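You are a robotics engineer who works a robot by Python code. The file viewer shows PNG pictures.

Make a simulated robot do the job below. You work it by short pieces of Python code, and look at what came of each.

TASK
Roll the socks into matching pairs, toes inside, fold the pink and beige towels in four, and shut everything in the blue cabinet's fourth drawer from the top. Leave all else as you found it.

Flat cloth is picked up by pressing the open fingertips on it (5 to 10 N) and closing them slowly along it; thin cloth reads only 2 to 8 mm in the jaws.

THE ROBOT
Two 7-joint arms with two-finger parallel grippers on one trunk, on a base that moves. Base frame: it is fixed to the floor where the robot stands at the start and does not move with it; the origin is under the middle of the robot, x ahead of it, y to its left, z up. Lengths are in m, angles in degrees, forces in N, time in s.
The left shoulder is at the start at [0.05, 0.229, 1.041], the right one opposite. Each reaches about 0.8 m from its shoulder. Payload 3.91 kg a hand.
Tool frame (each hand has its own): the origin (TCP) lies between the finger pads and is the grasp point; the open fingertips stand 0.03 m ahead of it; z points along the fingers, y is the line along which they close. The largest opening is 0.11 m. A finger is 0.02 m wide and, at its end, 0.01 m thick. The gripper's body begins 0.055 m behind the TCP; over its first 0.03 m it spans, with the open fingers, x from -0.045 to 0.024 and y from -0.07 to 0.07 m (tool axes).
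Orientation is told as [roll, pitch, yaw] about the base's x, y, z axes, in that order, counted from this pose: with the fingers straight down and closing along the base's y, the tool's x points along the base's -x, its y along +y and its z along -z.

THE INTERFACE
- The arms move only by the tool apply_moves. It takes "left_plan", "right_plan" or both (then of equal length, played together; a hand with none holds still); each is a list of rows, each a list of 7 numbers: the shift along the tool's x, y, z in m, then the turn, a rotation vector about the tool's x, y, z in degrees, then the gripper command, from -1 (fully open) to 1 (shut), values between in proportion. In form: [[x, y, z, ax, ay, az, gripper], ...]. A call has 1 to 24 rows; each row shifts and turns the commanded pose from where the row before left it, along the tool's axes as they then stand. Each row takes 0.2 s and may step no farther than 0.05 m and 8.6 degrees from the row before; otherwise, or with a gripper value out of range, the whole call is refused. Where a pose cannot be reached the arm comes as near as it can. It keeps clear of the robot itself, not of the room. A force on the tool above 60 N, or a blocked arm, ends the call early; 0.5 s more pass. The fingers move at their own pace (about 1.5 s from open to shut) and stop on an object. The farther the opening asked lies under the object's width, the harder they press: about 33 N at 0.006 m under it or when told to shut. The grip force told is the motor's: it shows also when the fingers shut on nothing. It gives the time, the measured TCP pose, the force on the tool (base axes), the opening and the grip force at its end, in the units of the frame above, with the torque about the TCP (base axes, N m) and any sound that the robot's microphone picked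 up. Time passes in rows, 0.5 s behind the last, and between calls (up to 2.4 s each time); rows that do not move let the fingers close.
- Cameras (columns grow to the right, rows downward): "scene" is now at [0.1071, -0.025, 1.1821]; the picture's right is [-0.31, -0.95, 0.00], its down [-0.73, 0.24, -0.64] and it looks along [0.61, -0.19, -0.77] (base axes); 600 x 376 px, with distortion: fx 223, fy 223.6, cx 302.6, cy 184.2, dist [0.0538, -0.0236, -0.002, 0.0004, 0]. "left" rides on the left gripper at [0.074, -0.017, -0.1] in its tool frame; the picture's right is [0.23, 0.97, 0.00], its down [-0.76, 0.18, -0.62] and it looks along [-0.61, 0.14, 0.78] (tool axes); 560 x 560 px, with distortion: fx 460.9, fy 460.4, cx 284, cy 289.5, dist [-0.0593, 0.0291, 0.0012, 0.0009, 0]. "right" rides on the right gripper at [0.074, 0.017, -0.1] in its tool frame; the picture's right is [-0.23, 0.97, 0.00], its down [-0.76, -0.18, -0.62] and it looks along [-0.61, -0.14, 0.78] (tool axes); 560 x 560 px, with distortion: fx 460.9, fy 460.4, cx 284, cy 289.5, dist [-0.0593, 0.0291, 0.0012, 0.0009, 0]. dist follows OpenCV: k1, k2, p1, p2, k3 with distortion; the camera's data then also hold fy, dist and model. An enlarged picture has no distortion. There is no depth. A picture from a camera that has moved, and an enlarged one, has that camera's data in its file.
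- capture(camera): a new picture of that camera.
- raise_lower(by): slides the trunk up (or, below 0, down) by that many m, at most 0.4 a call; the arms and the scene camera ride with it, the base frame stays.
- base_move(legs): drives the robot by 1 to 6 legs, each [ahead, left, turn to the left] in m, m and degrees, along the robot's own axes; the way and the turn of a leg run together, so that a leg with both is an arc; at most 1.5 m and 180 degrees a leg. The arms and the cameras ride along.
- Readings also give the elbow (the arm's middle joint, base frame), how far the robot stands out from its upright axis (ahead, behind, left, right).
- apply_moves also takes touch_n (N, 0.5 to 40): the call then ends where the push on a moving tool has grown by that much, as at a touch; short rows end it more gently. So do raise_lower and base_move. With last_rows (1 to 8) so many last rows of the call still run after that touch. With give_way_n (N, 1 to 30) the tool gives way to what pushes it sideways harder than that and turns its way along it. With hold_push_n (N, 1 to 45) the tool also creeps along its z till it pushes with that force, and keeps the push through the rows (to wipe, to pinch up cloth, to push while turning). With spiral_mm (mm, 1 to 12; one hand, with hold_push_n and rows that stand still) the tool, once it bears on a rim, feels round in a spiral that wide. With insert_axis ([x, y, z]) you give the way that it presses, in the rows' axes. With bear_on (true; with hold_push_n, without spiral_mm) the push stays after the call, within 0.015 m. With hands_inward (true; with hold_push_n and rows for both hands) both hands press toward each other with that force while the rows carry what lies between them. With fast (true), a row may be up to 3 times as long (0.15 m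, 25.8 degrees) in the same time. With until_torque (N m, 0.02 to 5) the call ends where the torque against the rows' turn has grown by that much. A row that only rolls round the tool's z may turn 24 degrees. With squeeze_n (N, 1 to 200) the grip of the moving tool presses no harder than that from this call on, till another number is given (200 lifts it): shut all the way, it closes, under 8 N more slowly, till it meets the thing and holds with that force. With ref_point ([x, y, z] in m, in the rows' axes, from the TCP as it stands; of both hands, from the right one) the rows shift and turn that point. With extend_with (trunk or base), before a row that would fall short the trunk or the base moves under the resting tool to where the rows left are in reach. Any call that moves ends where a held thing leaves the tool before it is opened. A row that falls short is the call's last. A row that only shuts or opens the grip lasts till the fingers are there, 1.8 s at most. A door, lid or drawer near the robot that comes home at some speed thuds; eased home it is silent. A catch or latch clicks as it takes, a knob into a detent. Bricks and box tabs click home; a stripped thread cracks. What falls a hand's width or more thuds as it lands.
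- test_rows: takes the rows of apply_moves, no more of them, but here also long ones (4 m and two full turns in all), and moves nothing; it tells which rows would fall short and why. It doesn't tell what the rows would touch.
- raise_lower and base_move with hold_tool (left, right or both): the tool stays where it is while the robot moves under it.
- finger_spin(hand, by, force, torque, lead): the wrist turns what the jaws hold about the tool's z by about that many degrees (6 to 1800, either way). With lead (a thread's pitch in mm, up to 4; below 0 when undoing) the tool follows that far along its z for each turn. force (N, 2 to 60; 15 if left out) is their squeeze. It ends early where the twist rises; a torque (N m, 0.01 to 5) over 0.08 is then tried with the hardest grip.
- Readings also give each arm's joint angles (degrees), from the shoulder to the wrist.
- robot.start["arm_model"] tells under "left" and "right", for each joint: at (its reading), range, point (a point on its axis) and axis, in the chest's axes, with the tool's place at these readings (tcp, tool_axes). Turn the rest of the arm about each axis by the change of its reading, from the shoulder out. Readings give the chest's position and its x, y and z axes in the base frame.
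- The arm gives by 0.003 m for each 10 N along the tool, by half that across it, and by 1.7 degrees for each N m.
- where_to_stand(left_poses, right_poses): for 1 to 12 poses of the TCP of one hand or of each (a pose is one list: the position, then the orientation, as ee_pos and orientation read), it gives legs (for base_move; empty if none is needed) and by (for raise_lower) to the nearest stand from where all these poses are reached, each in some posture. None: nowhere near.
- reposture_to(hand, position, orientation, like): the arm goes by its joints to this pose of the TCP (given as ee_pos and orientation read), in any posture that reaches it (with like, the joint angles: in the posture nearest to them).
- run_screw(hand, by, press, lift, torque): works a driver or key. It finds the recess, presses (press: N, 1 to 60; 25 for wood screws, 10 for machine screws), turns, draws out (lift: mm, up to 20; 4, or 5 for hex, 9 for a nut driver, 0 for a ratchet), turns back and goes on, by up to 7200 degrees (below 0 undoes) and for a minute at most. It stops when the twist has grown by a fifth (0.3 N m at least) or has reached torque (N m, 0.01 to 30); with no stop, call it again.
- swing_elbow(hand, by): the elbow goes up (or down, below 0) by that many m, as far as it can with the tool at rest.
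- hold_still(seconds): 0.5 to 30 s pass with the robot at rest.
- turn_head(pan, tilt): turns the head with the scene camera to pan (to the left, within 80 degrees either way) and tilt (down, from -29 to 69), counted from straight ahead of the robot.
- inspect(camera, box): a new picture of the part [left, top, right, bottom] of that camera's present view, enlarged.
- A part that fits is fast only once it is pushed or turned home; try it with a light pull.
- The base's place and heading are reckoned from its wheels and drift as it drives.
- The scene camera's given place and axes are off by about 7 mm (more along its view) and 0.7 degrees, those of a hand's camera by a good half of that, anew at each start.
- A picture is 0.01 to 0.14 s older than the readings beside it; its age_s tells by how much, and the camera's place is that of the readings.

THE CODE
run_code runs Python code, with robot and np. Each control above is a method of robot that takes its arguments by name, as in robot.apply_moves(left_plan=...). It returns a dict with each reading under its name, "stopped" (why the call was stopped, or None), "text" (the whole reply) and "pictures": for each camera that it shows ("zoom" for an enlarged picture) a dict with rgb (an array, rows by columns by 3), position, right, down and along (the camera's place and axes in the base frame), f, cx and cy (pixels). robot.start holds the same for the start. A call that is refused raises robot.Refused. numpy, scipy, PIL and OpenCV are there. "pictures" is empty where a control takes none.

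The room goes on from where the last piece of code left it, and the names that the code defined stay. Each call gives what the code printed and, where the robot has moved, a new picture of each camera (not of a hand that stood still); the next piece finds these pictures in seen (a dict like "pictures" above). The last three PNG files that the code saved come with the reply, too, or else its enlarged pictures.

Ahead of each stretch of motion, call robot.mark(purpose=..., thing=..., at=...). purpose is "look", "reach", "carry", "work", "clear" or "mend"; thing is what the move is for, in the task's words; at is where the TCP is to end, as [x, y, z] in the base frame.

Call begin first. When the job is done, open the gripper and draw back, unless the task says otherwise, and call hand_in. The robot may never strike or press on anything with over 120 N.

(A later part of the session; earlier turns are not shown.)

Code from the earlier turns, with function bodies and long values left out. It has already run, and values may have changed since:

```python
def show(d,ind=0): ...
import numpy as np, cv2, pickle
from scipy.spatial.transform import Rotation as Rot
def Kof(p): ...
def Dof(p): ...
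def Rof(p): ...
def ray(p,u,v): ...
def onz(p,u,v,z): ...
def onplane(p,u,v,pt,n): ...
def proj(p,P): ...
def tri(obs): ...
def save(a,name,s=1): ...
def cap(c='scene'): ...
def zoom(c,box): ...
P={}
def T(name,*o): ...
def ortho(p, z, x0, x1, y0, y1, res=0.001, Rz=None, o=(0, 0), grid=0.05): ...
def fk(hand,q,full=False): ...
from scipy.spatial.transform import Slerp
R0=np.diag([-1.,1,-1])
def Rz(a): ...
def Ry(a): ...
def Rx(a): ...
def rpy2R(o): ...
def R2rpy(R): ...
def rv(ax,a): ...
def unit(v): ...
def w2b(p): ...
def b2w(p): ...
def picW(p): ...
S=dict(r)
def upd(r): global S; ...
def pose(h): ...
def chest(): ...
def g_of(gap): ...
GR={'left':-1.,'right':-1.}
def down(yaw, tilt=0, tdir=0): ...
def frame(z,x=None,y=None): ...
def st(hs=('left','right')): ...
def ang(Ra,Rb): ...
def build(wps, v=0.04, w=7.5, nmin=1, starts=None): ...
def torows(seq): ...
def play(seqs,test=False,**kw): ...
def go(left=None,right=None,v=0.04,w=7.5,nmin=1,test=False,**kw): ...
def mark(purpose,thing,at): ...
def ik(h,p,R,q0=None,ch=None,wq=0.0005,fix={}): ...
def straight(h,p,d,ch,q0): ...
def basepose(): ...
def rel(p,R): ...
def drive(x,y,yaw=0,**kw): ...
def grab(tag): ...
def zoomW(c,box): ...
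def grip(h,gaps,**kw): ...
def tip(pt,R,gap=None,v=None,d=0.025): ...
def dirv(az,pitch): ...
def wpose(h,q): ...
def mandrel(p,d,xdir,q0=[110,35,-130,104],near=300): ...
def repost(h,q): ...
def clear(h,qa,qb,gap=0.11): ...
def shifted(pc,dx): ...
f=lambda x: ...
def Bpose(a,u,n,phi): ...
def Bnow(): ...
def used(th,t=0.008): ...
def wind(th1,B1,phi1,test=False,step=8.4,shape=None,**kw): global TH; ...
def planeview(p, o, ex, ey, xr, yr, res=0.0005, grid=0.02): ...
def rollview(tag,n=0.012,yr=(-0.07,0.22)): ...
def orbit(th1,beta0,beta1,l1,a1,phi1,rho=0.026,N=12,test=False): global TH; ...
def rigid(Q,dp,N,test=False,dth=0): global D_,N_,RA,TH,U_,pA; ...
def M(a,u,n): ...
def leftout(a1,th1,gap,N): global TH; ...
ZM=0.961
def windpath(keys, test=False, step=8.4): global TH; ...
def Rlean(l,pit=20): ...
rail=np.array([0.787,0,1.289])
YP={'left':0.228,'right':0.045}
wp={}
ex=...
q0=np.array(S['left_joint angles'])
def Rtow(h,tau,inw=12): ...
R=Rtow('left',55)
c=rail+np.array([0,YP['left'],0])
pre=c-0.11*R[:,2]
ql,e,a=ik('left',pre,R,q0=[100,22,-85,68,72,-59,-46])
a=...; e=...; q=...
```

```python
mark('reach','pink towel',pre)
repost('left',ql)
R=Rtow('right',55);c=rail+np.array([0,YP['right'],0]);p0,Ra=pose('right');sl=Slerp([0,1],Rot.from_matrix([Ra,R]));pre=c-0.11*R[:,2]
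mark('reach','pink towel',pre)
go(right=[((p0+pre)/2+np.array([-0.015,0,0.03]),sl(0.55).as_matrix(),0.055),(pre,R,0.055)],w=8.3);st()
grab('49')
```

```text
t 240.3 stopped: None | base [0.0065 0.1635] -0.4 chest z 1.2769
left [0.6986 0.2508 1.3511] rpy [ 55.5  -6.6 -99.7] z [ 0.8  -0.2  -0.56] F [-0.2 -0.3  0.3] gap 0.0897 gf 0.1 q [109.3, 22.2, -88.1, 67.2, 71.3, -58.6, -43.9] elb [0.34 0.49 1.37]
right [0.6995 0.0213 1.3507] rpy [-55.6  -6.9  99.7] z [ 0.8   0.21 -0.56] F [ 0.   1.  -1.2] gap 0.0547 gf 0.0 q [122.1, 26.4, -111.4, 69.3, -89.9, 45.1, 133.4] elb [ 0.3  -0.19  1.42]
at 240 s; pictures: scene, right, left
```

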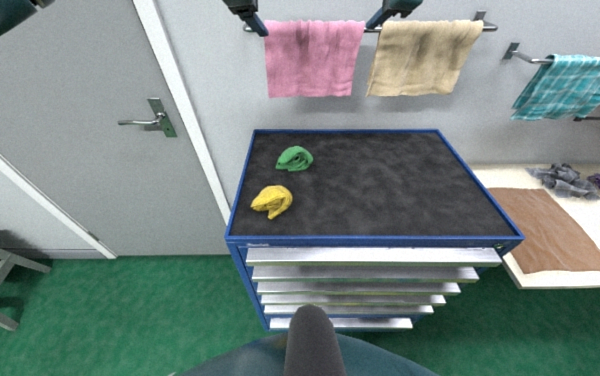

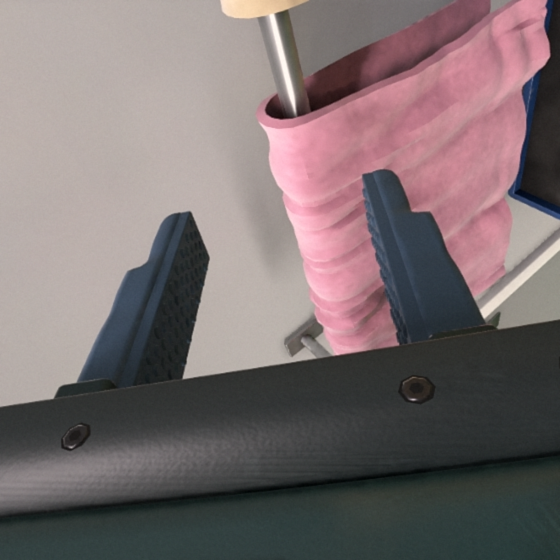

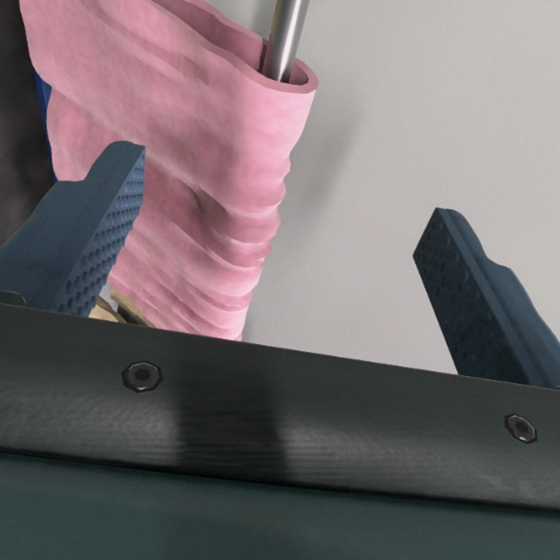

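```python
obs=[('r49',273,20),('r49',293,100),('l49',293,5),('l49',277,75),('r7',100,337),('r7',490,266),('r11',312,168)]
def linefit(obs):
    A=[];b=[]
    for k,u,v in obs:
        o,d=ray(P[k],u,v);n=unit([d[2],-d[0]]);A.append(n);b.append(n@np.array([o[0],o[2]]))
    A=np.array(A);b=np.array(b);x=np.linalg.lstsq(A,b,rcond=None)[0];return x,A@x-b
print(linefit(obs));print(linefit(obs[:2]+obs[4:]))
for xr in (0.78,0.79,0.80):
    print(xr,onplane(P['r49'],296,112,(xr,0,0),(1,0,0)),onplane(P['l49'],276,80,(xr,0,0),(1,0,0)))
T('pink front hem R',(P['r49'],527,0),(P['l39'],458,229))
T('rail at pink R',(P['r49'],297,116),(P['r7'],125,332.5))
T('rail at pink L',(P['l49'],275,82),(P['r7'],464,270.5))
T('bracket plate',(P['r49'],291,356),(P['r7'],487,302))
save(zoomW('right',[220,0,400,180])['rgb'],'a.png');save(zoomW('left',[190,0,370,180])['rgb'],'b.png')
```

```text
(array([0.7756, 1.287 ]), array([ 0.0011,  0.0006, -0.0006, -0.0007,  0.0016,  0.0004, -0.0024]))
(array([0.7771, 1.2868]), array([ 0.0004, -0.0001,  0.0017,  0.0005, -0.0024]))
0.78 [0.78   0.0315 1.2848] [0.78   0.2536 1.2834]
0.79 [0.79   0.0381 1.2785] [0.79  0.248 1.277]
0.8 [0.8    0.0446 1.2723] [0.8    0.2423 1.2706]
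pink front hem R [0.7615 0.0334 1.1357] [0.0089 0.0089]
rail at pink R [0.7661 0.0239 1.2913] [0.002 0.002]
rail at pink L [0.7689 0.2594 1.289 ] [0.0013 0.0013]
bracket plate [0.8449 0.2906 1.3086] [0. 0.]
at 240 s; pictures: a.png, b.png
```

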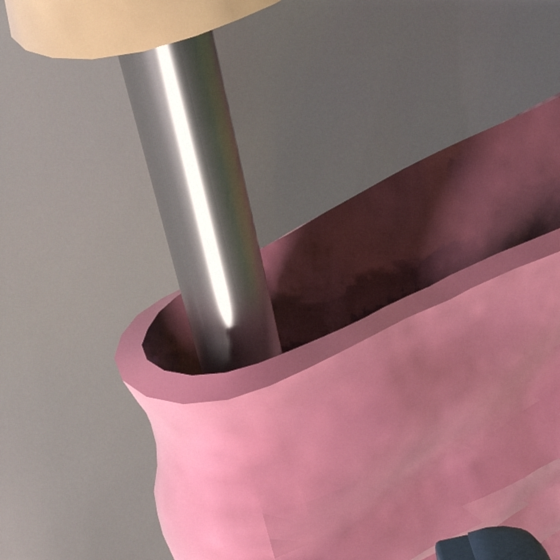

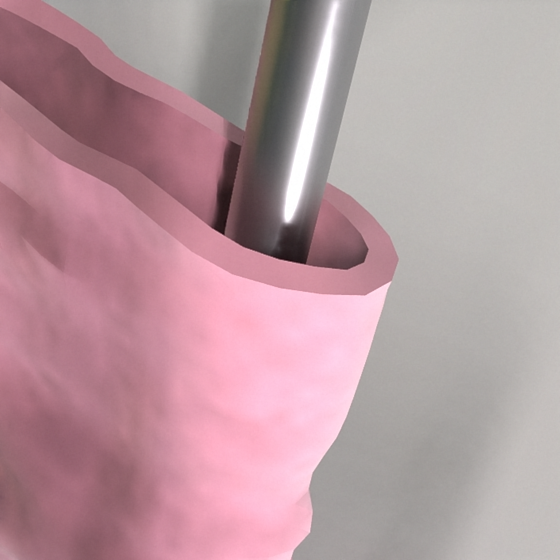

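```python
def grip2(gaps,**kw):
    rows=[[0,0,0,0,0,0,g_of(g)] for g in gaps]
    r=upd(robot.apply_moves(left_plan=rows,right_plan=rows,**kw));GR['left']=GR['right']=rows[-1][6];return r
rail=np.array([0.776,0,1.287]);YP={'left':0.233,'right':0.051};TAU=55
yup=np.array([np.cos(np.radians(TAU)),0,np.sin(np.radians(TAU))])
G={h:rail+np.array([0,YP[h],0])-0.018*Rtow(h,TAU)[:,2] for h in YP}
wp={h:[(G[h]-0.04*Rtow(h,TAU)[:,2]+0.004*yup,Rtow(h,TAU),0.055),(G[h]+0.001*yup,Rtow(h,TAU),0.055,0.01)] for h in YP}
mark('reach','pink towel',G['left'])
go(wp['left'],wp['right'],v=0.015);st()
grab('50');save(np.hstack([P['l50']['rgb'],P['r50']['rgb']]),'a.png')
grip2([0.035,0.0],squeeze_n=5);st()
```

```text
t 242.4 stopped: None | base [0.0065 0.1635] -0.4 chest z 1.2769
left [0.7619 0.2355 1.2975] rpy [  55.9   -6.9 -100.3] z [ 0.8  -0.21 -0.56] F [ 0.1 -0.5  0.5] gap 0.0547 gf 0.1 q [101.7, 11.5, -87.0, 46.3, 71.9, -49.7, -54.5] elb [0.36 0.43 1.34]
right [0.7622 0.0473 1.2976] rpy [-55.5  -7.1  99.9] z [ 0.8   0.21 -0.56] F [ 0.   1.  -1.5] gap 0.0547 gf 0.1 q [110.6, 15.0, -109.0, 48.7, -87.2, 40.7, 123.9] elb [ 0.34 -0.13  1.38]
t 246.2 stopped: None | base [0.0065 0.1635] -0.4 chest z 1.2769
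left [0.761  0.2359 1.2955] rpy [  55.2   -7.  -100.1] z [ 0.8  -0.21 -0.57] F [-3.1 -0.1  0.5] gap 0.0186 gf 4.6 q [101.6, 11.4, -86.7, 46.1, 72.3, -50.3, -54.8] elb [0.36 0.43 1.34]
right [0.7618 0.0469 1.2975] rpy [-55.4  -7.   99.8] z [ 0.8   0.21 -0.56] F [-0.4  0.6 -1.5] gap 0.0182 gf 5.5 q [110.7, 15.0, -109.0, 48.7, -87.2, 40.8, 123.9] elb [ 0.34 -0.13  1.38]
at 246 s; pictures: scene, right, left, a.png
```

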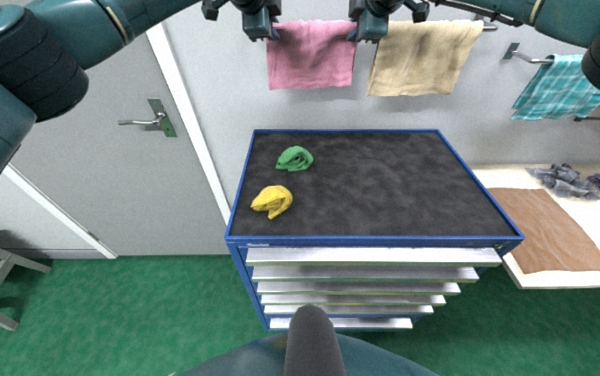

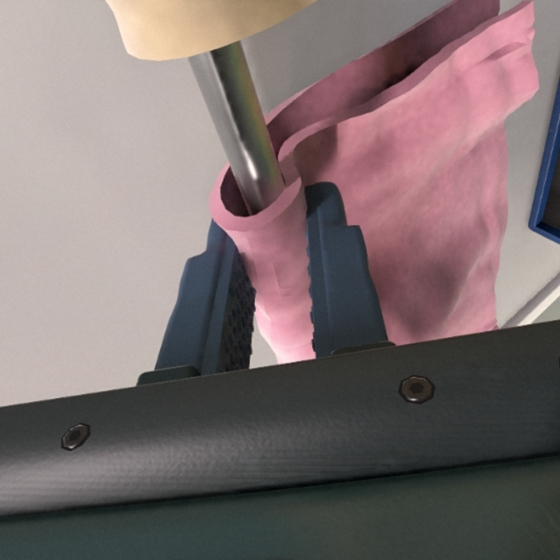

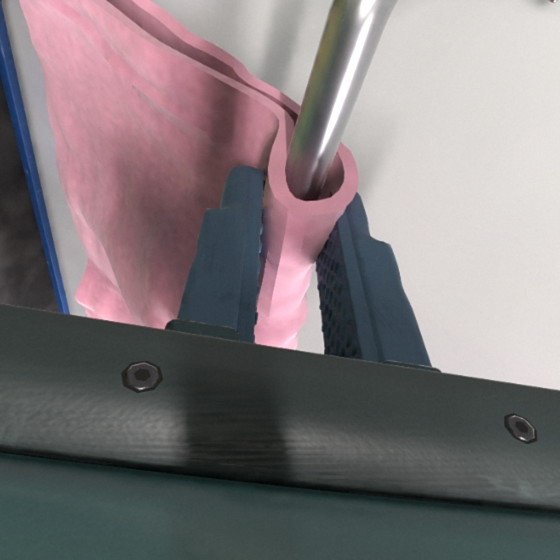

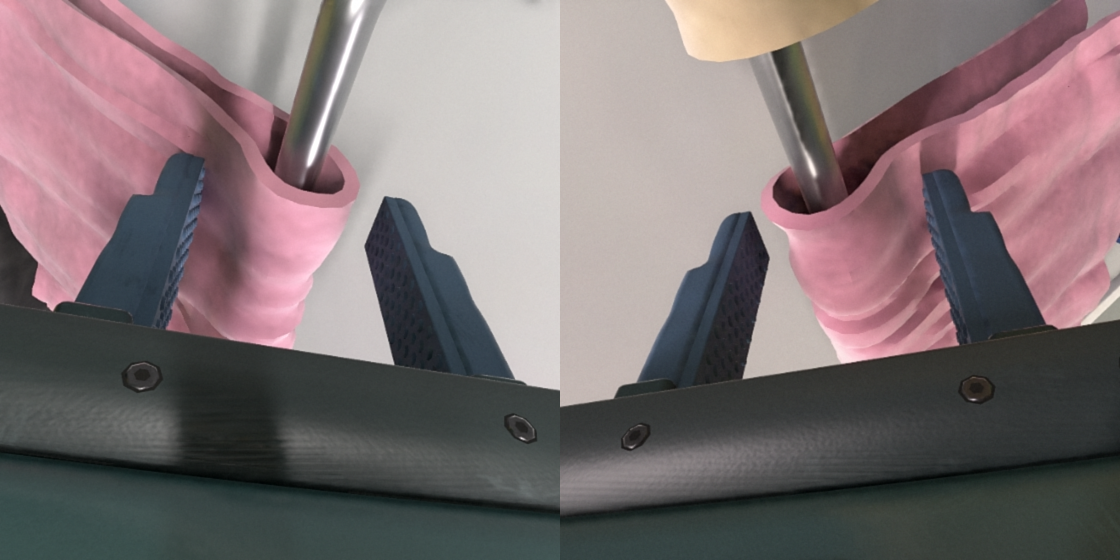

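```python
back=np.array([-np.sin(np.radians(TAU)),0,np.cos(np.radians(TAU))])
mark('work','pink towel, drawn off the rail',G['left']+0.024*back)
wp={h:[(pose(h)[0]+0.024*back,None,None)] for h in YP}
go(wp['left'],wp['right'],v=0.002);st()
```

```text
t 249.3 stopped: None | base [0.0065 0.1635] -0.4 chest z 1.2769
left [0.7419 0.2362 1.3132] rpy [  55.8   -7.2 -100.2] z [ 0.8  -0.22 -0.56] F [ 0.2 -0.6  0.5] gap 0.0076 gf 3.9 q [103.5, 15.0, -86.7, 53.9, 70.4, -52.8, -49.9] elb [0.35 0.45 1.35]
right [0.7422 0.0474 1.3123] rpy [-55.6  -7.1  99.8] z [ 0.8   0.21 -0.56] F [-1.4  0.9 -0.8] gap 0.0084 gf 5.5 q [114.2, 18.1, -110.2, 56.2, -89.5, 41.7, 129.3] elb [ 0.33 -0.15  1.39]
at 250 s; pictures: scene, right, left
```

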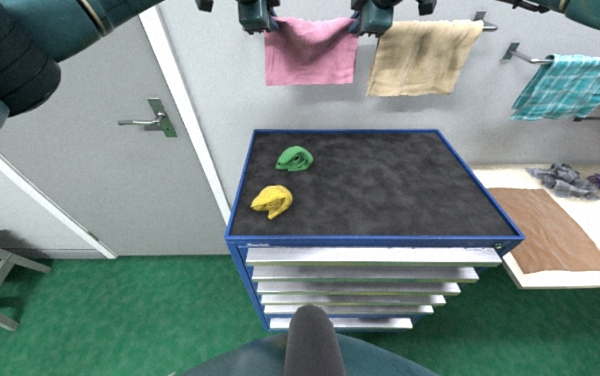

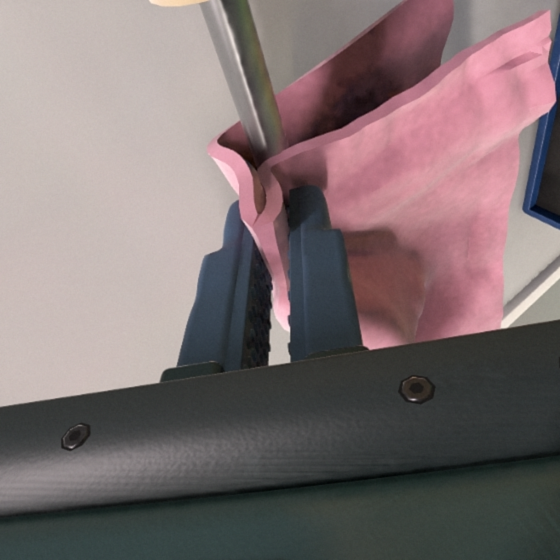

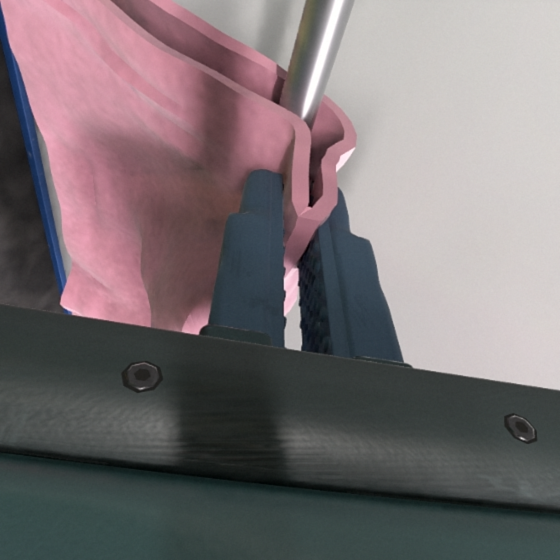

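```python
grip2([0.0],squeeze_n=15)
def both(pts,YP,**kw):
    wp={h:[((x,YP[h]+dy,z),Rtow(h,tau),None)+tuple(v) for x,dy,z,tau,*v in pts] for h in YP}
    return go(wp['left'],wp['right'],**kw)
YT={h:pose(h)[0][1] for h in YP}
pts=[(0.722,0,1.37,58),(0.69,0,1.445,63),(0.65,0,1.475,65),(0.61,0,1.43,65),(0.60,0,1.27,62)]
both(pts,YT,v=0.025,test=True)
mark('carry','pink towel',(0.60,YT['left'],1.27))
both(pts,YT,v=0.025);st()
grab('51');z=zoomW('scene',[220,30,400,200]);save(z['rgb'],'a.png',1.5);P['z51']=z
```

```text
17 rows; every row is in reach
t 256.4 stopped: None | base [0.0065 0.1635] -0.4 chest z 1.2773
left [0.6002 0.2363 1.2678] rpy [  62.5   -5.7 -100.9] z [ 0.86 -0.21 -0.46] F [-0.2 -0.8  0.5] gap 0.0057 gf 16.9 q [105.4, 35.1, -94.7, 105.3, 45.5, -60.7, -11.5] elb [0.31 0.55 1.35]
right [0.6011 0.0472 1.269 ] rpy [-62.8  -5.5 100.7] z [ 0.87  0.21 -0.45] F [ 0.3  0.9 -1.3] gap 0.0061 gf 13.2 q [109.5, 40.7, -99.8, 107.1, -132.6, 55.5, 167.4] elb [ 0.29 -0.26  1.36]
at 257 s; pictures: scene, right, left, a.png
```

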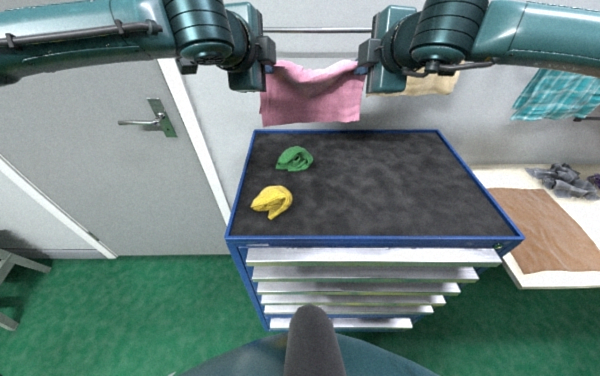

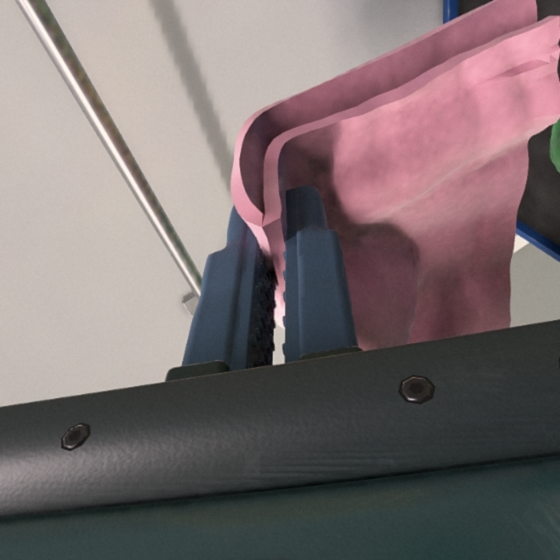

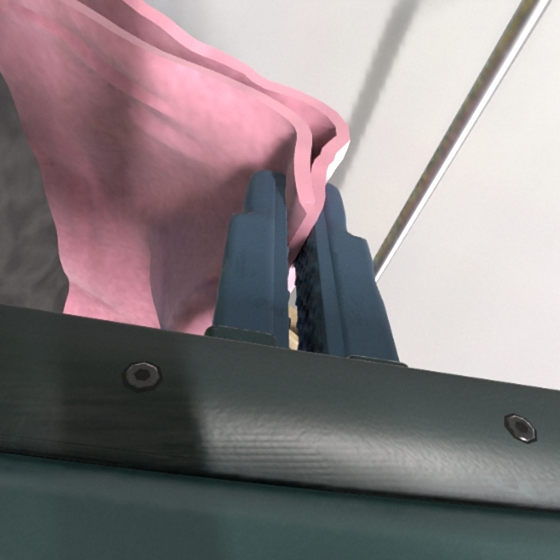

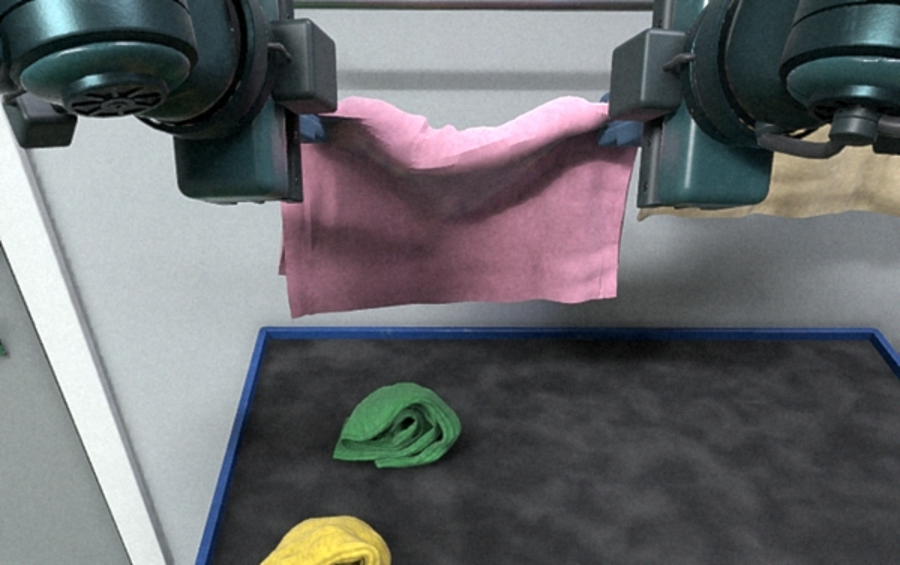

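```python
def Rfold(h,fw,lat):
    # fw: fingertips lean forward; lat>0: fingertips lean to the right (-y)
    return Ry(-fw)@Rx(-lat)@Rz(0 if h=='left' else 180)@R0
print(Rfold('left',25,0)[:,2],Rfold('left',0,30)[:,2])
for by,cz in((0.1635,1.278),(0.10,1.278),(0.08,1.278)):
  ch=(np.array([0.0065,by,cz]),np.eye(3))
  for nm,h,pt,fw,lat in[('near start','left',(0.478,-0.12,0.965),25,0),('far start','right',(0.612,-0.12,0.965),25,0),('near end','left',(0.478,0.095,0.98),25,30),('far end','right',(0.612,0.095,0.98),25,30)]:
    R=Rfold(h,fw,lat);q,e,a=ik(h,np.array(pt)-0.028*R[:,2],R,q0=[70,20,-80,80,80,-70,70] if h=='left' else [90,20,-100,70,-90,60,40],ch=ch)
    w=np.array(pt)-0.218*R[:,2]-np.array([0.0565,by+(0.229 if h=='left' else -0.229),cz])
    print(by,nm,np.round(q),round(e,4),round(np.linalg.norm(w),3))
```

```text
[ 0.4226  0.     -0.9063] [ 0.    -0.5   -0.866]
0.1635 near start [ 70. -22. -90.  60.  44. -73.  85.] 0.0457 0.62
0.1635 far start [  88.   46. -108.   84. -109.   52.   47.] 0.0 0.481
0.1635 near end [ 63.  23. -83. 103.  48. -58.  76.] 0.0 0.41
0.1635 far end [  89.   -6. -119.   54. -108.   83.   73.] 0.0 0.561
0.1 near start [ 70. -22. -90.  59.  46. -81.  84.] 0.0113 0.569
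0.1 far start [  88.   39. -108.   85. -112.   55.   56.] 0.0 0.478
0.1 near end [ 62.  34. -81. 109.  51. -55.  71.] 0.0 0.385
0.1 far end [  85.  -19. -119.   35. -107.   84.   67.] 0.0 0.594
0.08 near start [ 71. -22. -90.  59.  46. -83.  83.] 0.0009 0.553
0.08 far start [  88.   37. -108.   85. -113.   56.   59.] 0.0 0.478
0.08 near end [ 62.  38. -81. 111.  53. -54.  69.] 0.0 0.379
0.08 far end [  75.  -22.  -90.   28. -138.   91.   60.] 0.002 0.606
at 257 s; pictures: none, as the robot has not moved
```

```python
for bx,by,cz,fw in((0.02,0.07,1.278,28),(0.02,0.06,1.278,30),(0.02,0.06,1.2,28)):
  ch=(np.array([bx,by,cz]),np.eye(3))
  for nm,h,pt,lat in[('near start','left',(0.482,-0.118,0.965),0),('far start','right',(0.615,-0.118,0.965),0),('near mid','left',(0.482,-0.01,1.06),12),('far mid','right',(0.615,-0.01,1.06),12),('near end','left',(0.482,0.095,0.98),25),('far end','right',(0.615,0.095,0.98),25)]:
    R=Rfold(h,fw,lat);q,e,a=ik(h,np.array(pt)-0.028*R[:,2],R,q0=[70,20,-80,80,80,-70,70] if h=='left' else [90,20,-100,70,-90,60,40],ch=ch)
    w=np.array(pt)-0.218*R[:,2]-np.array([bx+0.05,by+(0.229 if h=='left' else -0.229),cz])
    print(bx,by,cz,nm,np.round(q),round(e,4),round(np.linalg.norm(w),3))
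```

```text
0.02 0.07 1.278 near start [ 76. -20. -99.  66.  51. -81.  92.] 0.0 0.533
0.02 0.07 1.278 far start [  86.   38. -106.   90. -120.   57.   65.] 0.0 0.461
0.02 0.07 1.278 near mid [ 81.  10. -86. 103.  54. -83.  90.] 0.0 0.409
0.02 0.07 1.278 far mid [ 100.   15. -109.   82. -109.   76.   75.] 0.0 0.486
0.02 0.07 1.278 near end [ 62.  38. -82. 115.  45. -60.  75.] 0.0 0.36
0.02 0.07 1.278 far end [  87.  -18. -118.   43. -108.   82.   74.] 0.0 0.583
0.02 0.06 1.278 near start [ 76. -17. -99.  70.  49. -82.  94.] 0.0 0.522
0.02 0.06 1.278 far start [  85.   37. -105.   91. -124.   57.   68.] 0.0 0.456
0.02 0.06 1.278 near mid [ 80.  12. -86. 106.  51. -83.  91.] 0.0 0.398
0.02 0.06 1.278 far mid [  99.   13. -109.   83. -112.   77.   78.] 0.0 0.485
0.02 0.06 1.278 near end [ 61.  40. -82. 117.  42. -59.  75.] 0.0 0.353
0.02 0.06 1.278 far end [  86.  -20. -118.   41. -109.   81.   76.] 0.0 0.585
0.02 0.06 1.2 near start [ 85. -17. -93.  73.  58. -87.  92.] 0.0 0.513
0.02 0.06 1.2 far start [  95.   38. -105.   93. -112.   63.   63.] 0.0 0.448
0.02 0.06 1.2 near mid [ 90.  12. -81. 105.  64. -87.  89.] 0.0 0.405
0.02 0.06 1.2 far mid [ 108.   13. -106.   80. -102.   81.   71.] 0.0 0.492
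0.02 0.06 1.2 near end [ 71.  40. -77. 120.  56. -66.  74.] 0.0 0.338
0.02 0.06 1.2 far end [  96.  -18. -114.   46. -103.   87.   72.] 0.0 0.577
at 257 s; pictures: none, as the robot has not moved
```

```python
mark('carry','pink towel',(0.46,0.09,0.995))
drive(0.02,0.07,0);st()
def lay(pts,yc,half,inw=6,**kw):
    wp={}
    for h,s in(('left',1),('right',-1)):
        wp[h]=[]
        for x,z,tau,v in pts:
            R=Rtow(h,tau,inw);wp[h].append((np.array([x,yc+s*half,z])-0.028*R[:,2],R,None,v))
    return go(wp['left'],wp['right'],**kw)
pl,Rl=pose('left');pr,Rr=pose('right');tl=pl+0.02*Rl[:,2];tr=pr+0.02*Rr[:,2];print(tl,tr,tl[1]-tr[1])
HALF=(tl[1]-tr[1])/2+0.003
LP=[(0.655,ZM+0.185,50,0.025),(0.628,ZM+0.15,47,0.015),(0.57,ZM+0.103,44,0.015),(0.51,ZM+0.05,41,0.015),(0.474,ZM+0.017,38,0.012)]
lay(LP,-0.008,HALF,test=True)
```

```text
t 259.0 stopped: None | base [0.021  0.0653] 0.1 chest z 1.2773
left [0.6123 0.1473 1.2682] rpy [  62.5   -5.6 -100.4] z [ 0.86 -0.2  -0.46] F [-0.2 -0.5  0.4] gap 0.0057 gf 17.3 q [105.4, 35.1, -94.6, 105.3, 45.5, -60.8, -11.5] elb [0.32 0.46 1.35]
right [ 0.6152 -0.0414  1.2689] rpy [-62.8  -5.5 101.2] z [ 0.86  0.22 -0.45] F [ 0.4  0.7 -1. ] gap 0.0061 gf 13.9 q [109.6, 40.7, -99.8, 107.1, -132.5, 55.4, 167.4] elb [ 0.31 -0.35  1.36]
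[0.6296 0.1432 1.259 ] [ 0.6324 -0.0371  1.2598] 0.18027256141532177
22 rows; every row is in reach
at 259 s; pictures: scene, right, left
```

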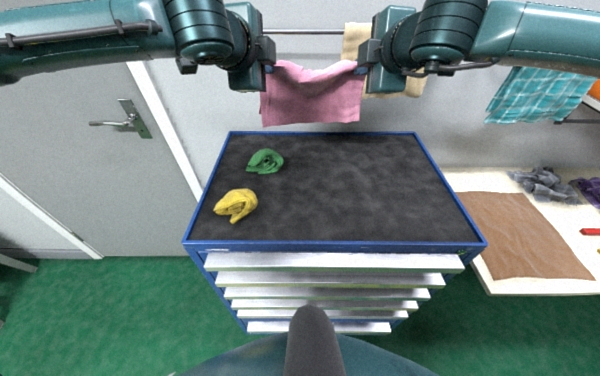

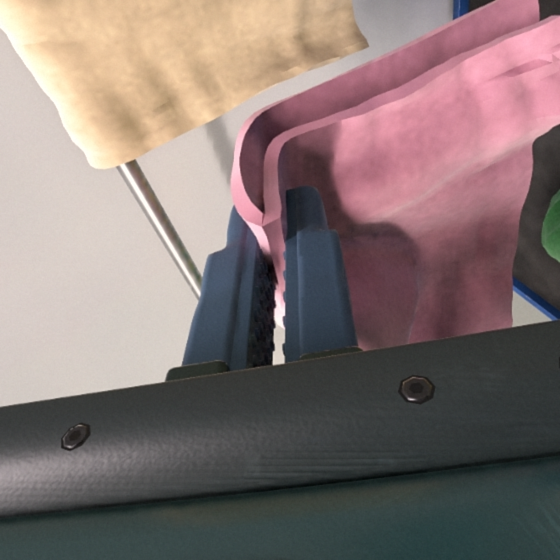

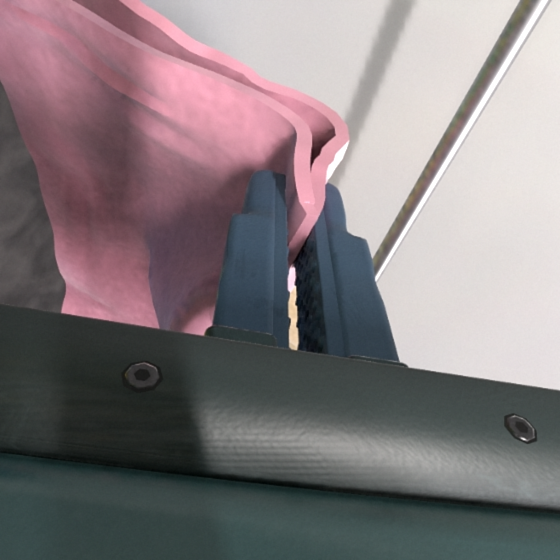

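```python
lay(LP[:1],-0.008,HALF);st()
grab('52');z=zoomW('scene',[250,70,420,220]);save(z['rgb'],'a.png',1.5);P['z52']=z
```

```text
t 260.9 stopped: None | base [0.021  0.0651] 0.1 chest z 1.2774
left [0.633  0.0883 1.1641] rpy [ 50.3  -3.8 -94.4] z [ 0.76 -0.1  -0.64] F [ 0.2 -0.4  0.4] gap 0.0057 gf 16.7 q [97.2, 19.0, -98.1, 90.0, 48.1, -65.1, -9.0] elb [0.37 0.38 1.31]
right [ 0.633  -0.1041  1.164 ] rpy [-50.3  -3.9  94.8] z [ 0.76  0.11 -0.64] F [ 0.3  1.1 -1. ] gap 0.0061 gf 13.5 q [99.7, 44.3, -101.5, 101.3, -128.8, 54.8, 160.3] elb [ 0.31 -0.36  1.31]
at 261 s; pictures: scene, right, left, a.png
```

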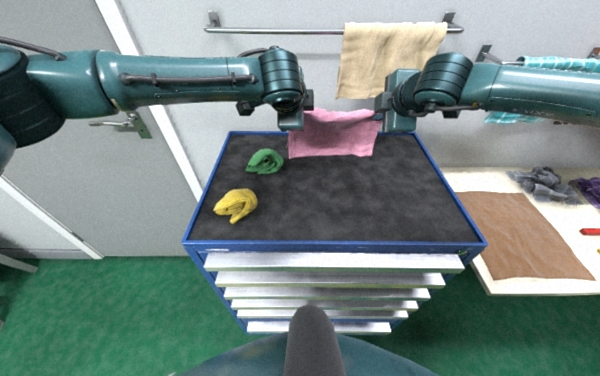

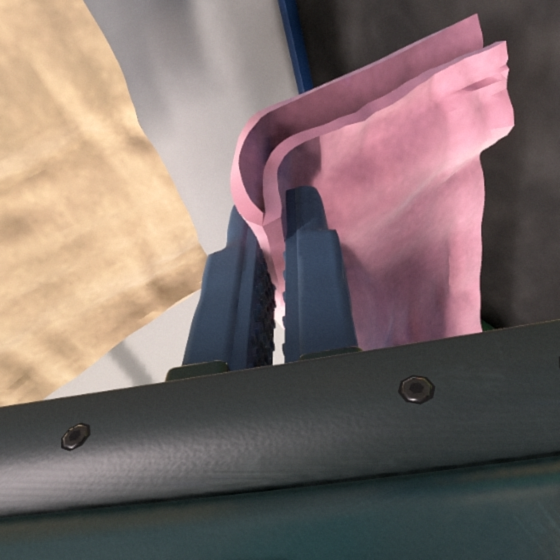

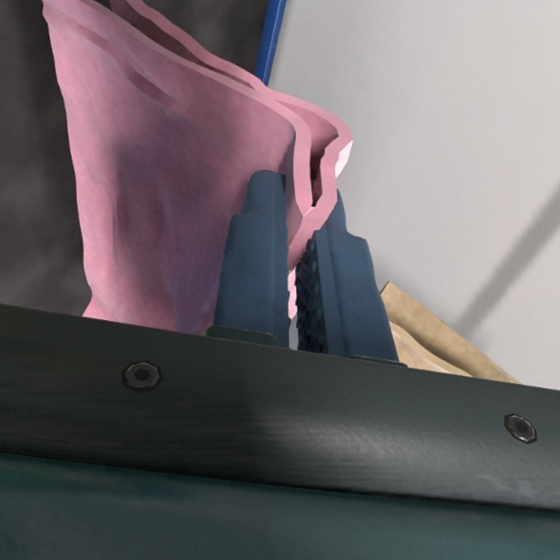

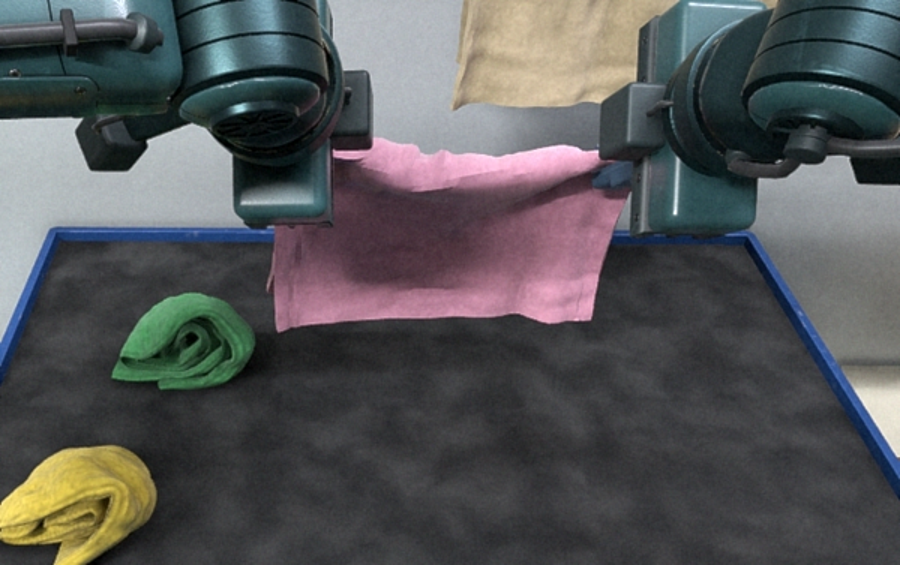

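```python
lay(LP[1:],-0.008,HALF+0.002);st()
grab('53');z=zoomW('scene',[250,110,420,250]);save(z['rgb'],'a.png',1.5);P['z53']=z
```

```text
t 265.1 stopped: None | base [0.021 0.065] 0.1 chest z 1.2783
left [0.4571 0.09   1.0005] rpy [ 38.2  -4.8 -94.1] z [ 0.61 -0.11 -0.78] F [ 0.2 -0.3  0.6] gap 0.0057 gf 16.5 q [82.5, 22.3, -108.2, 116.9, 34.1, -76.5, 15.4] elb [0.36 0.4  1.23]
right [ 0.4563 -0.106   1.0009] rpy [-38.   -4.8  93.4] z [ 0.61  0.1  -0.79] F [ 0.4  0.9 -0.8] gap 0.0061 gf 13.5 q [57.1, 55.8, -81.7, 128.9, -152.1, 71.0, 168.4] elb [ 0.24 -0.41  1.18]
at 265 s; pictures: scene, right, left, a.png
```

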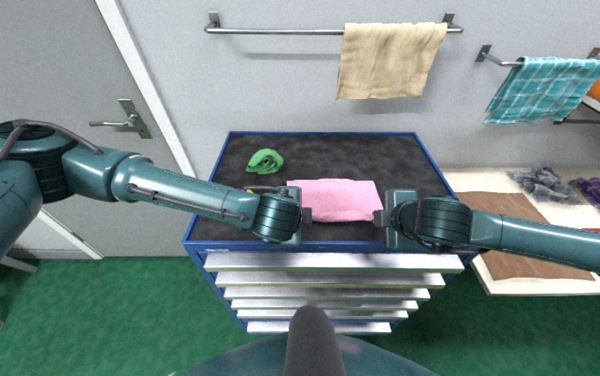

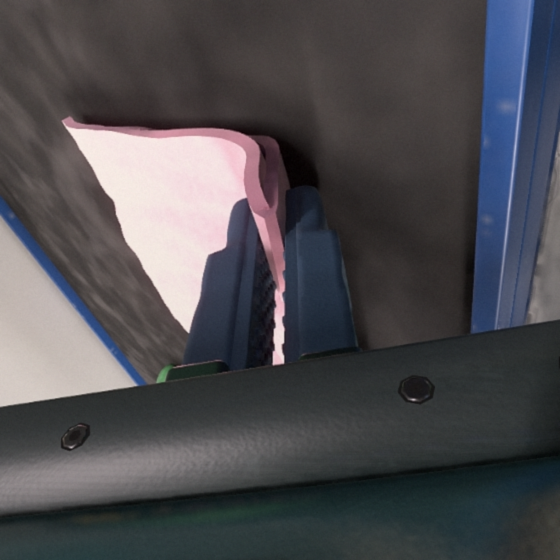

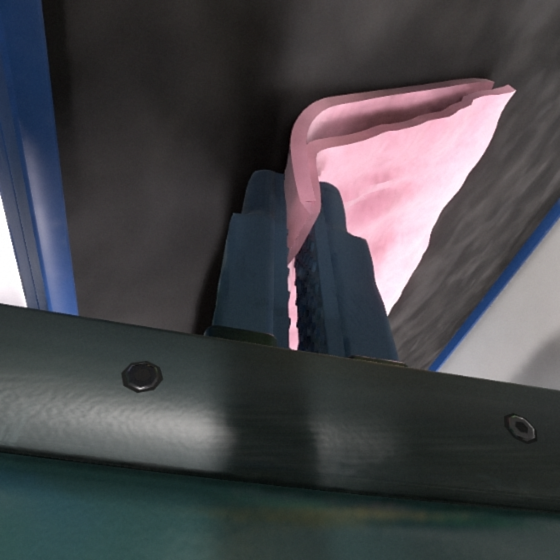

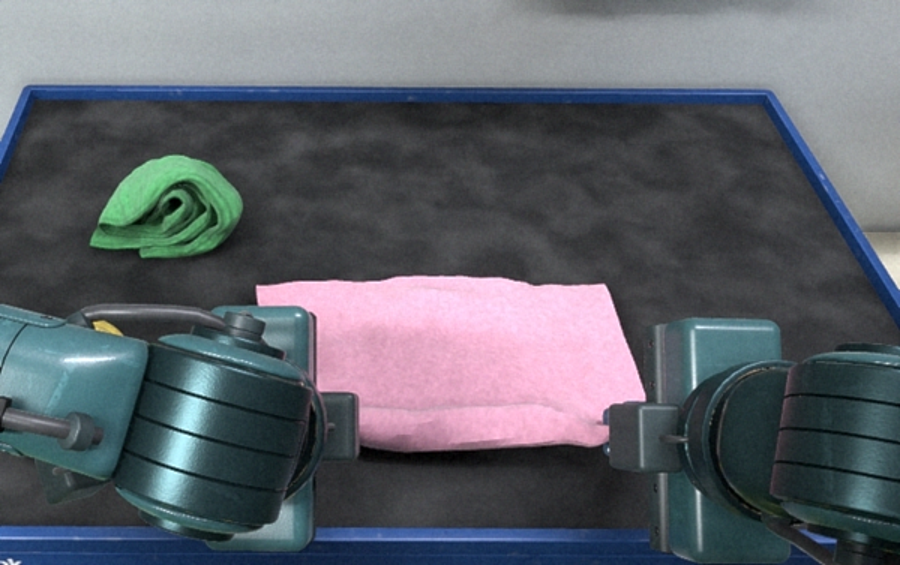

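```python
def release_fold():
    grip2([0.02])
    wp={}
    for h in('left','right'):
        p,R=pose(h);wp[h]=[(p+np.array([-0.018,0,0.008]),R,0.02,0.008),(p+np.array([-0.022,0,0.04]),R,0.025,0.015)]
    return wp
def hover(wp,yedge,xn=0.482,xf=0.615):
    for h,x in(('left',xn),('right',xf)):
        R=Rfold(h,28,0);p,Ra=pose(h);sl=Slerp([0,1],Rot.from_matrix([Ra,R]));e=np.array([x-0.02,yedge+0.015,ZM+0.075])-0.028*R[:,2]
        mid=(wp[h][-1][0]+e)/2+np.array([0,0,0.02])+(np.array([0.035,-0.02,0]) if h=='right' else np.array([0,0.035,0]))
        wp[h]+=[(mid,sl(0.55).as_matrix(),0.05),(e,R,0.05)]
    return wp
wp={h:[(pose(h)[0]+np.array([-0.022,0,0.04]),pose(h)[1],0.025)] for h in('left','right')}
wp=hover(wp,-0.125);t=go(wp['left'],wp['right'],v=0.03,test=True)
```

```text
14 rows; every row is in reach
at 265 s; pictures: scene
```

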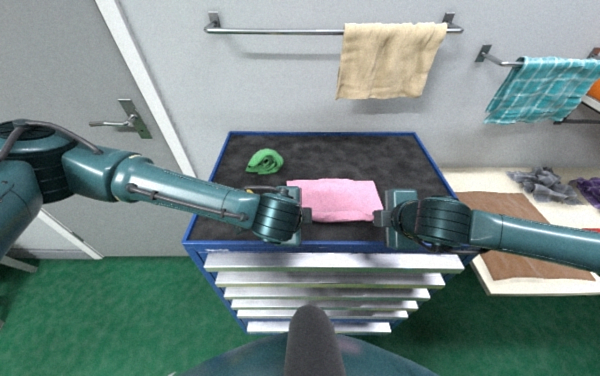

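```python
mark('clear','pink towel',pose('left')[0]+np.array([-0.022,0,0.04]))
wp=release_fold();go(wp['left'],wp['right'],v=0.02);st()
grab('54');z=zoomW('scene',[250,130,420,250]);P['z54']=z
save(ortho(z,ZM+0.005,0.40,0.72,-0.2,0.2,0.0005,grid=0.02),'a.png')
save(np.hstack([ortho(P[k],ZM+0.005,0.40,0.72,-0.2,0.2,0.0007,grid=0.02) for k in('l54','r54')]),'b.png')
```

```text
t 267.4 stopped: None | base [0.021  0.0651] 0.1 chest z 1.2771
left [0.435  0.0898 1.04  ] rpy [ 38.2  -4.9 -94. ] z [ 0.61 -0.11 -0.78] F [ 0.1 -0.3  0.2] gap 0.0247 gf 0.0 q [85.8, 23.0, -104.5, 123.7, 38.8, -82.5, 16.3] elb [0.36 0.4  1.25]
right [ 0.4349 -0.1066  1.0402] rpy [-38.1  -4.8  93.4] z [ 0.61  0.1  -0.78] F [ 0.6  0.3 -0.8] gap 0.0251 gf 0.1 q [56.6, 57.8, -75.0, 136.3, -147.4, 78.0, 167.1] elb [ 0.23 -0.41  1.18]
at 267 s; pictures: scene, right, left, a.png, b.png
```

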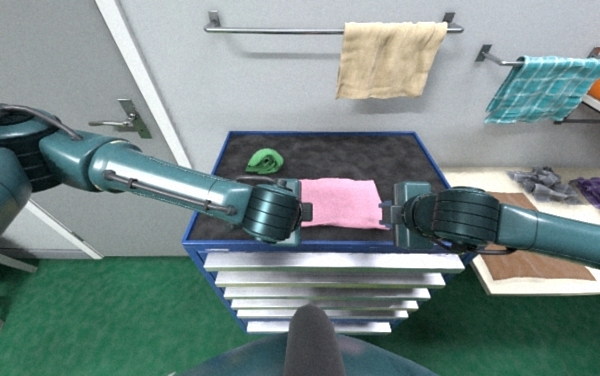

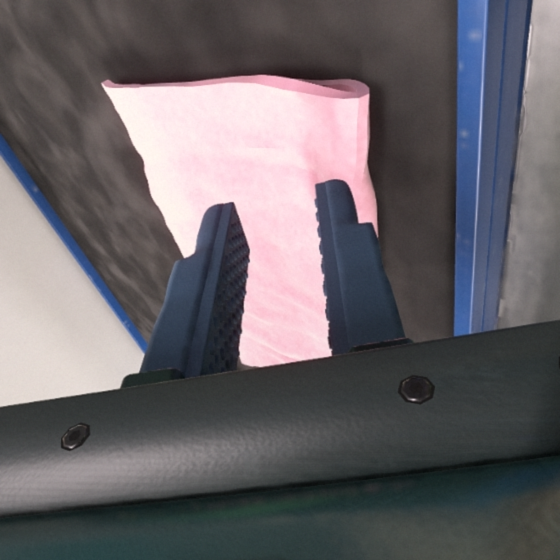

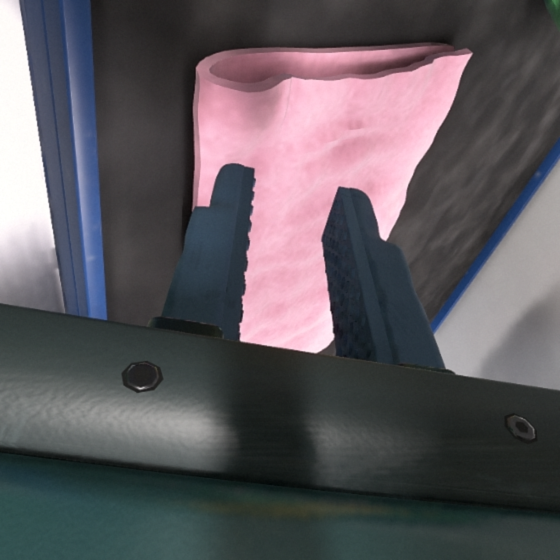

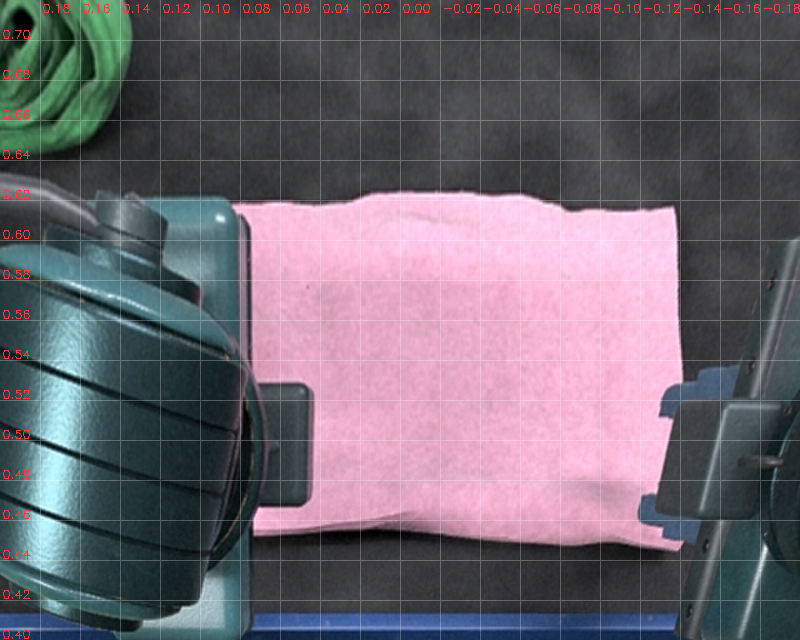

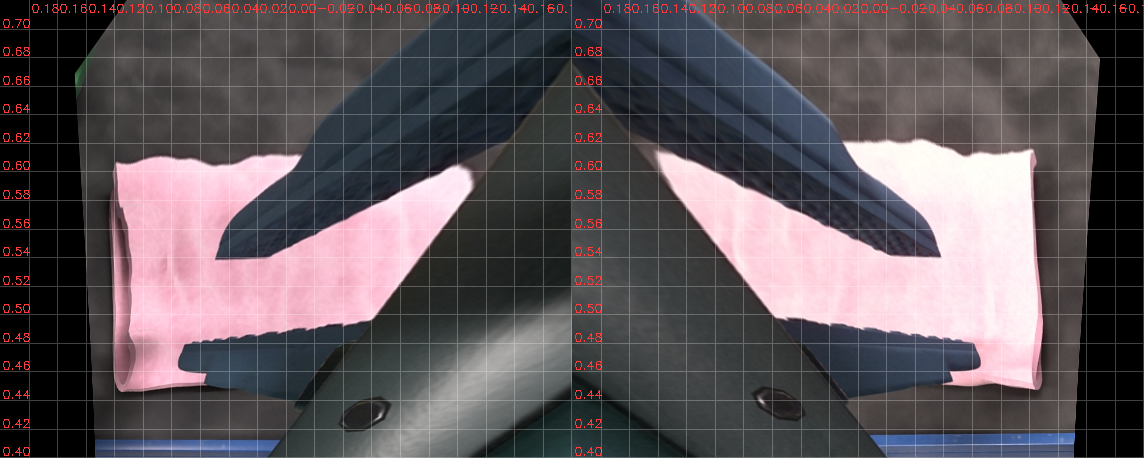

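```python
FW={'left':35,'right':22}
def edgepose(h,x,yin,zin,gap,lat):
    # pose with the inner (left) finger's pad edge at (x,yin), its lowest point at zin
    R=Rfold(h,FW[h],lat);yl=R[:,1]*np.sign(R[1,1])
    low=0.01*abs(R[2,0])
    return np.array([x,yin,zin+low])-0.03*R[:,2]-gap/2*yl,R
def hover2(XS,yin):
    wp={}
    for h in('left','right'):
        e,R=edgepose(h,XS[h]-0.012,yin+0.003,ZM+0.05,0.046,-6);p,Ra=pose(h);sl=Slerp([0,1],Rot.from_matrix([Ra,R]))
        mid=(p+e)/2+np.array([0,0,0.03])+(np.array([0.04,-0.02,0]) if h=='right' else np.array([0,0.04,0]))
        wp[h]=[(mid,sl(0.55).as_matrix(),0.046),(e,R,0.046)]
    return wp
XS={'left':0.474,'right':0.586}
wp=hover2(XS,-0.088)
ex={h:wp[h]+[edgepose(h,XS[h],-0.088,ZM+0.006,0.046,-6)+(None,),edgepose(h,XS[h],-0.088,ZM+0.006,0.012,-12)+(None,),edgepose(h,XS[h],0,ZM+0.08,0.012,10)+(None,),edgepose(h,XS[h],0.085,ZM+0.015,0.012,28)+(None,),edgepose(h,XS[h],0.13,ZM+0.03,0.025,28)+(None,)] for h in wp}
t=go(ex['left'],ex['right'],v=0.03,test=True)
```

```text
24 rows; every row is in reach
at 267 s; pictures: scene
```

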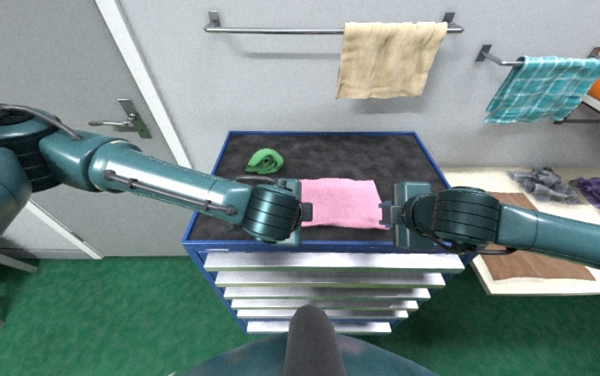

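```python
mark('reach','right edge of the pink towel',wp['left'][-1][0])
go(wp['left'],wp['right'],v=0.03);st()
grab('55')
save(np.hstack([ortho(P[k],ZM+0.005,0.42,0.66,-0.2,0.0,0.0004,grid=0.02) for k in('l55','r55')]),'b.png')
```

```text
t 270.5 stopped: None | base [0.021 0.065] 0.1 chest z 1.2768
left [ 0.4468 -0.1111  1.0389] rpy [  6.  -34.7   0. ] z [ 0.57  0.1  -0.82] F [ 0.2 -0.4  0.6] gap 0.0456 gf 0.0 q [68.2, -20.9, -85.7, 73.6, 31.9, -101.9, 88.7] elb [0.33 0.17 1.17]
right [ 0.5634 -0.1099  1.0398] rpy [  -5.6   22.  -179.6] z [ 0.37  0.1  -0.92] F [ 0.2  0.7 -0.6] gap 0.046 gf 0.0 q [77.3, 44.4, -84.3, 99.1, -114.5, 71.0, 55.9] elb [ 0.3  -0.36  1.23]
at 270 s; pictures: scene, right, left, b.png
```

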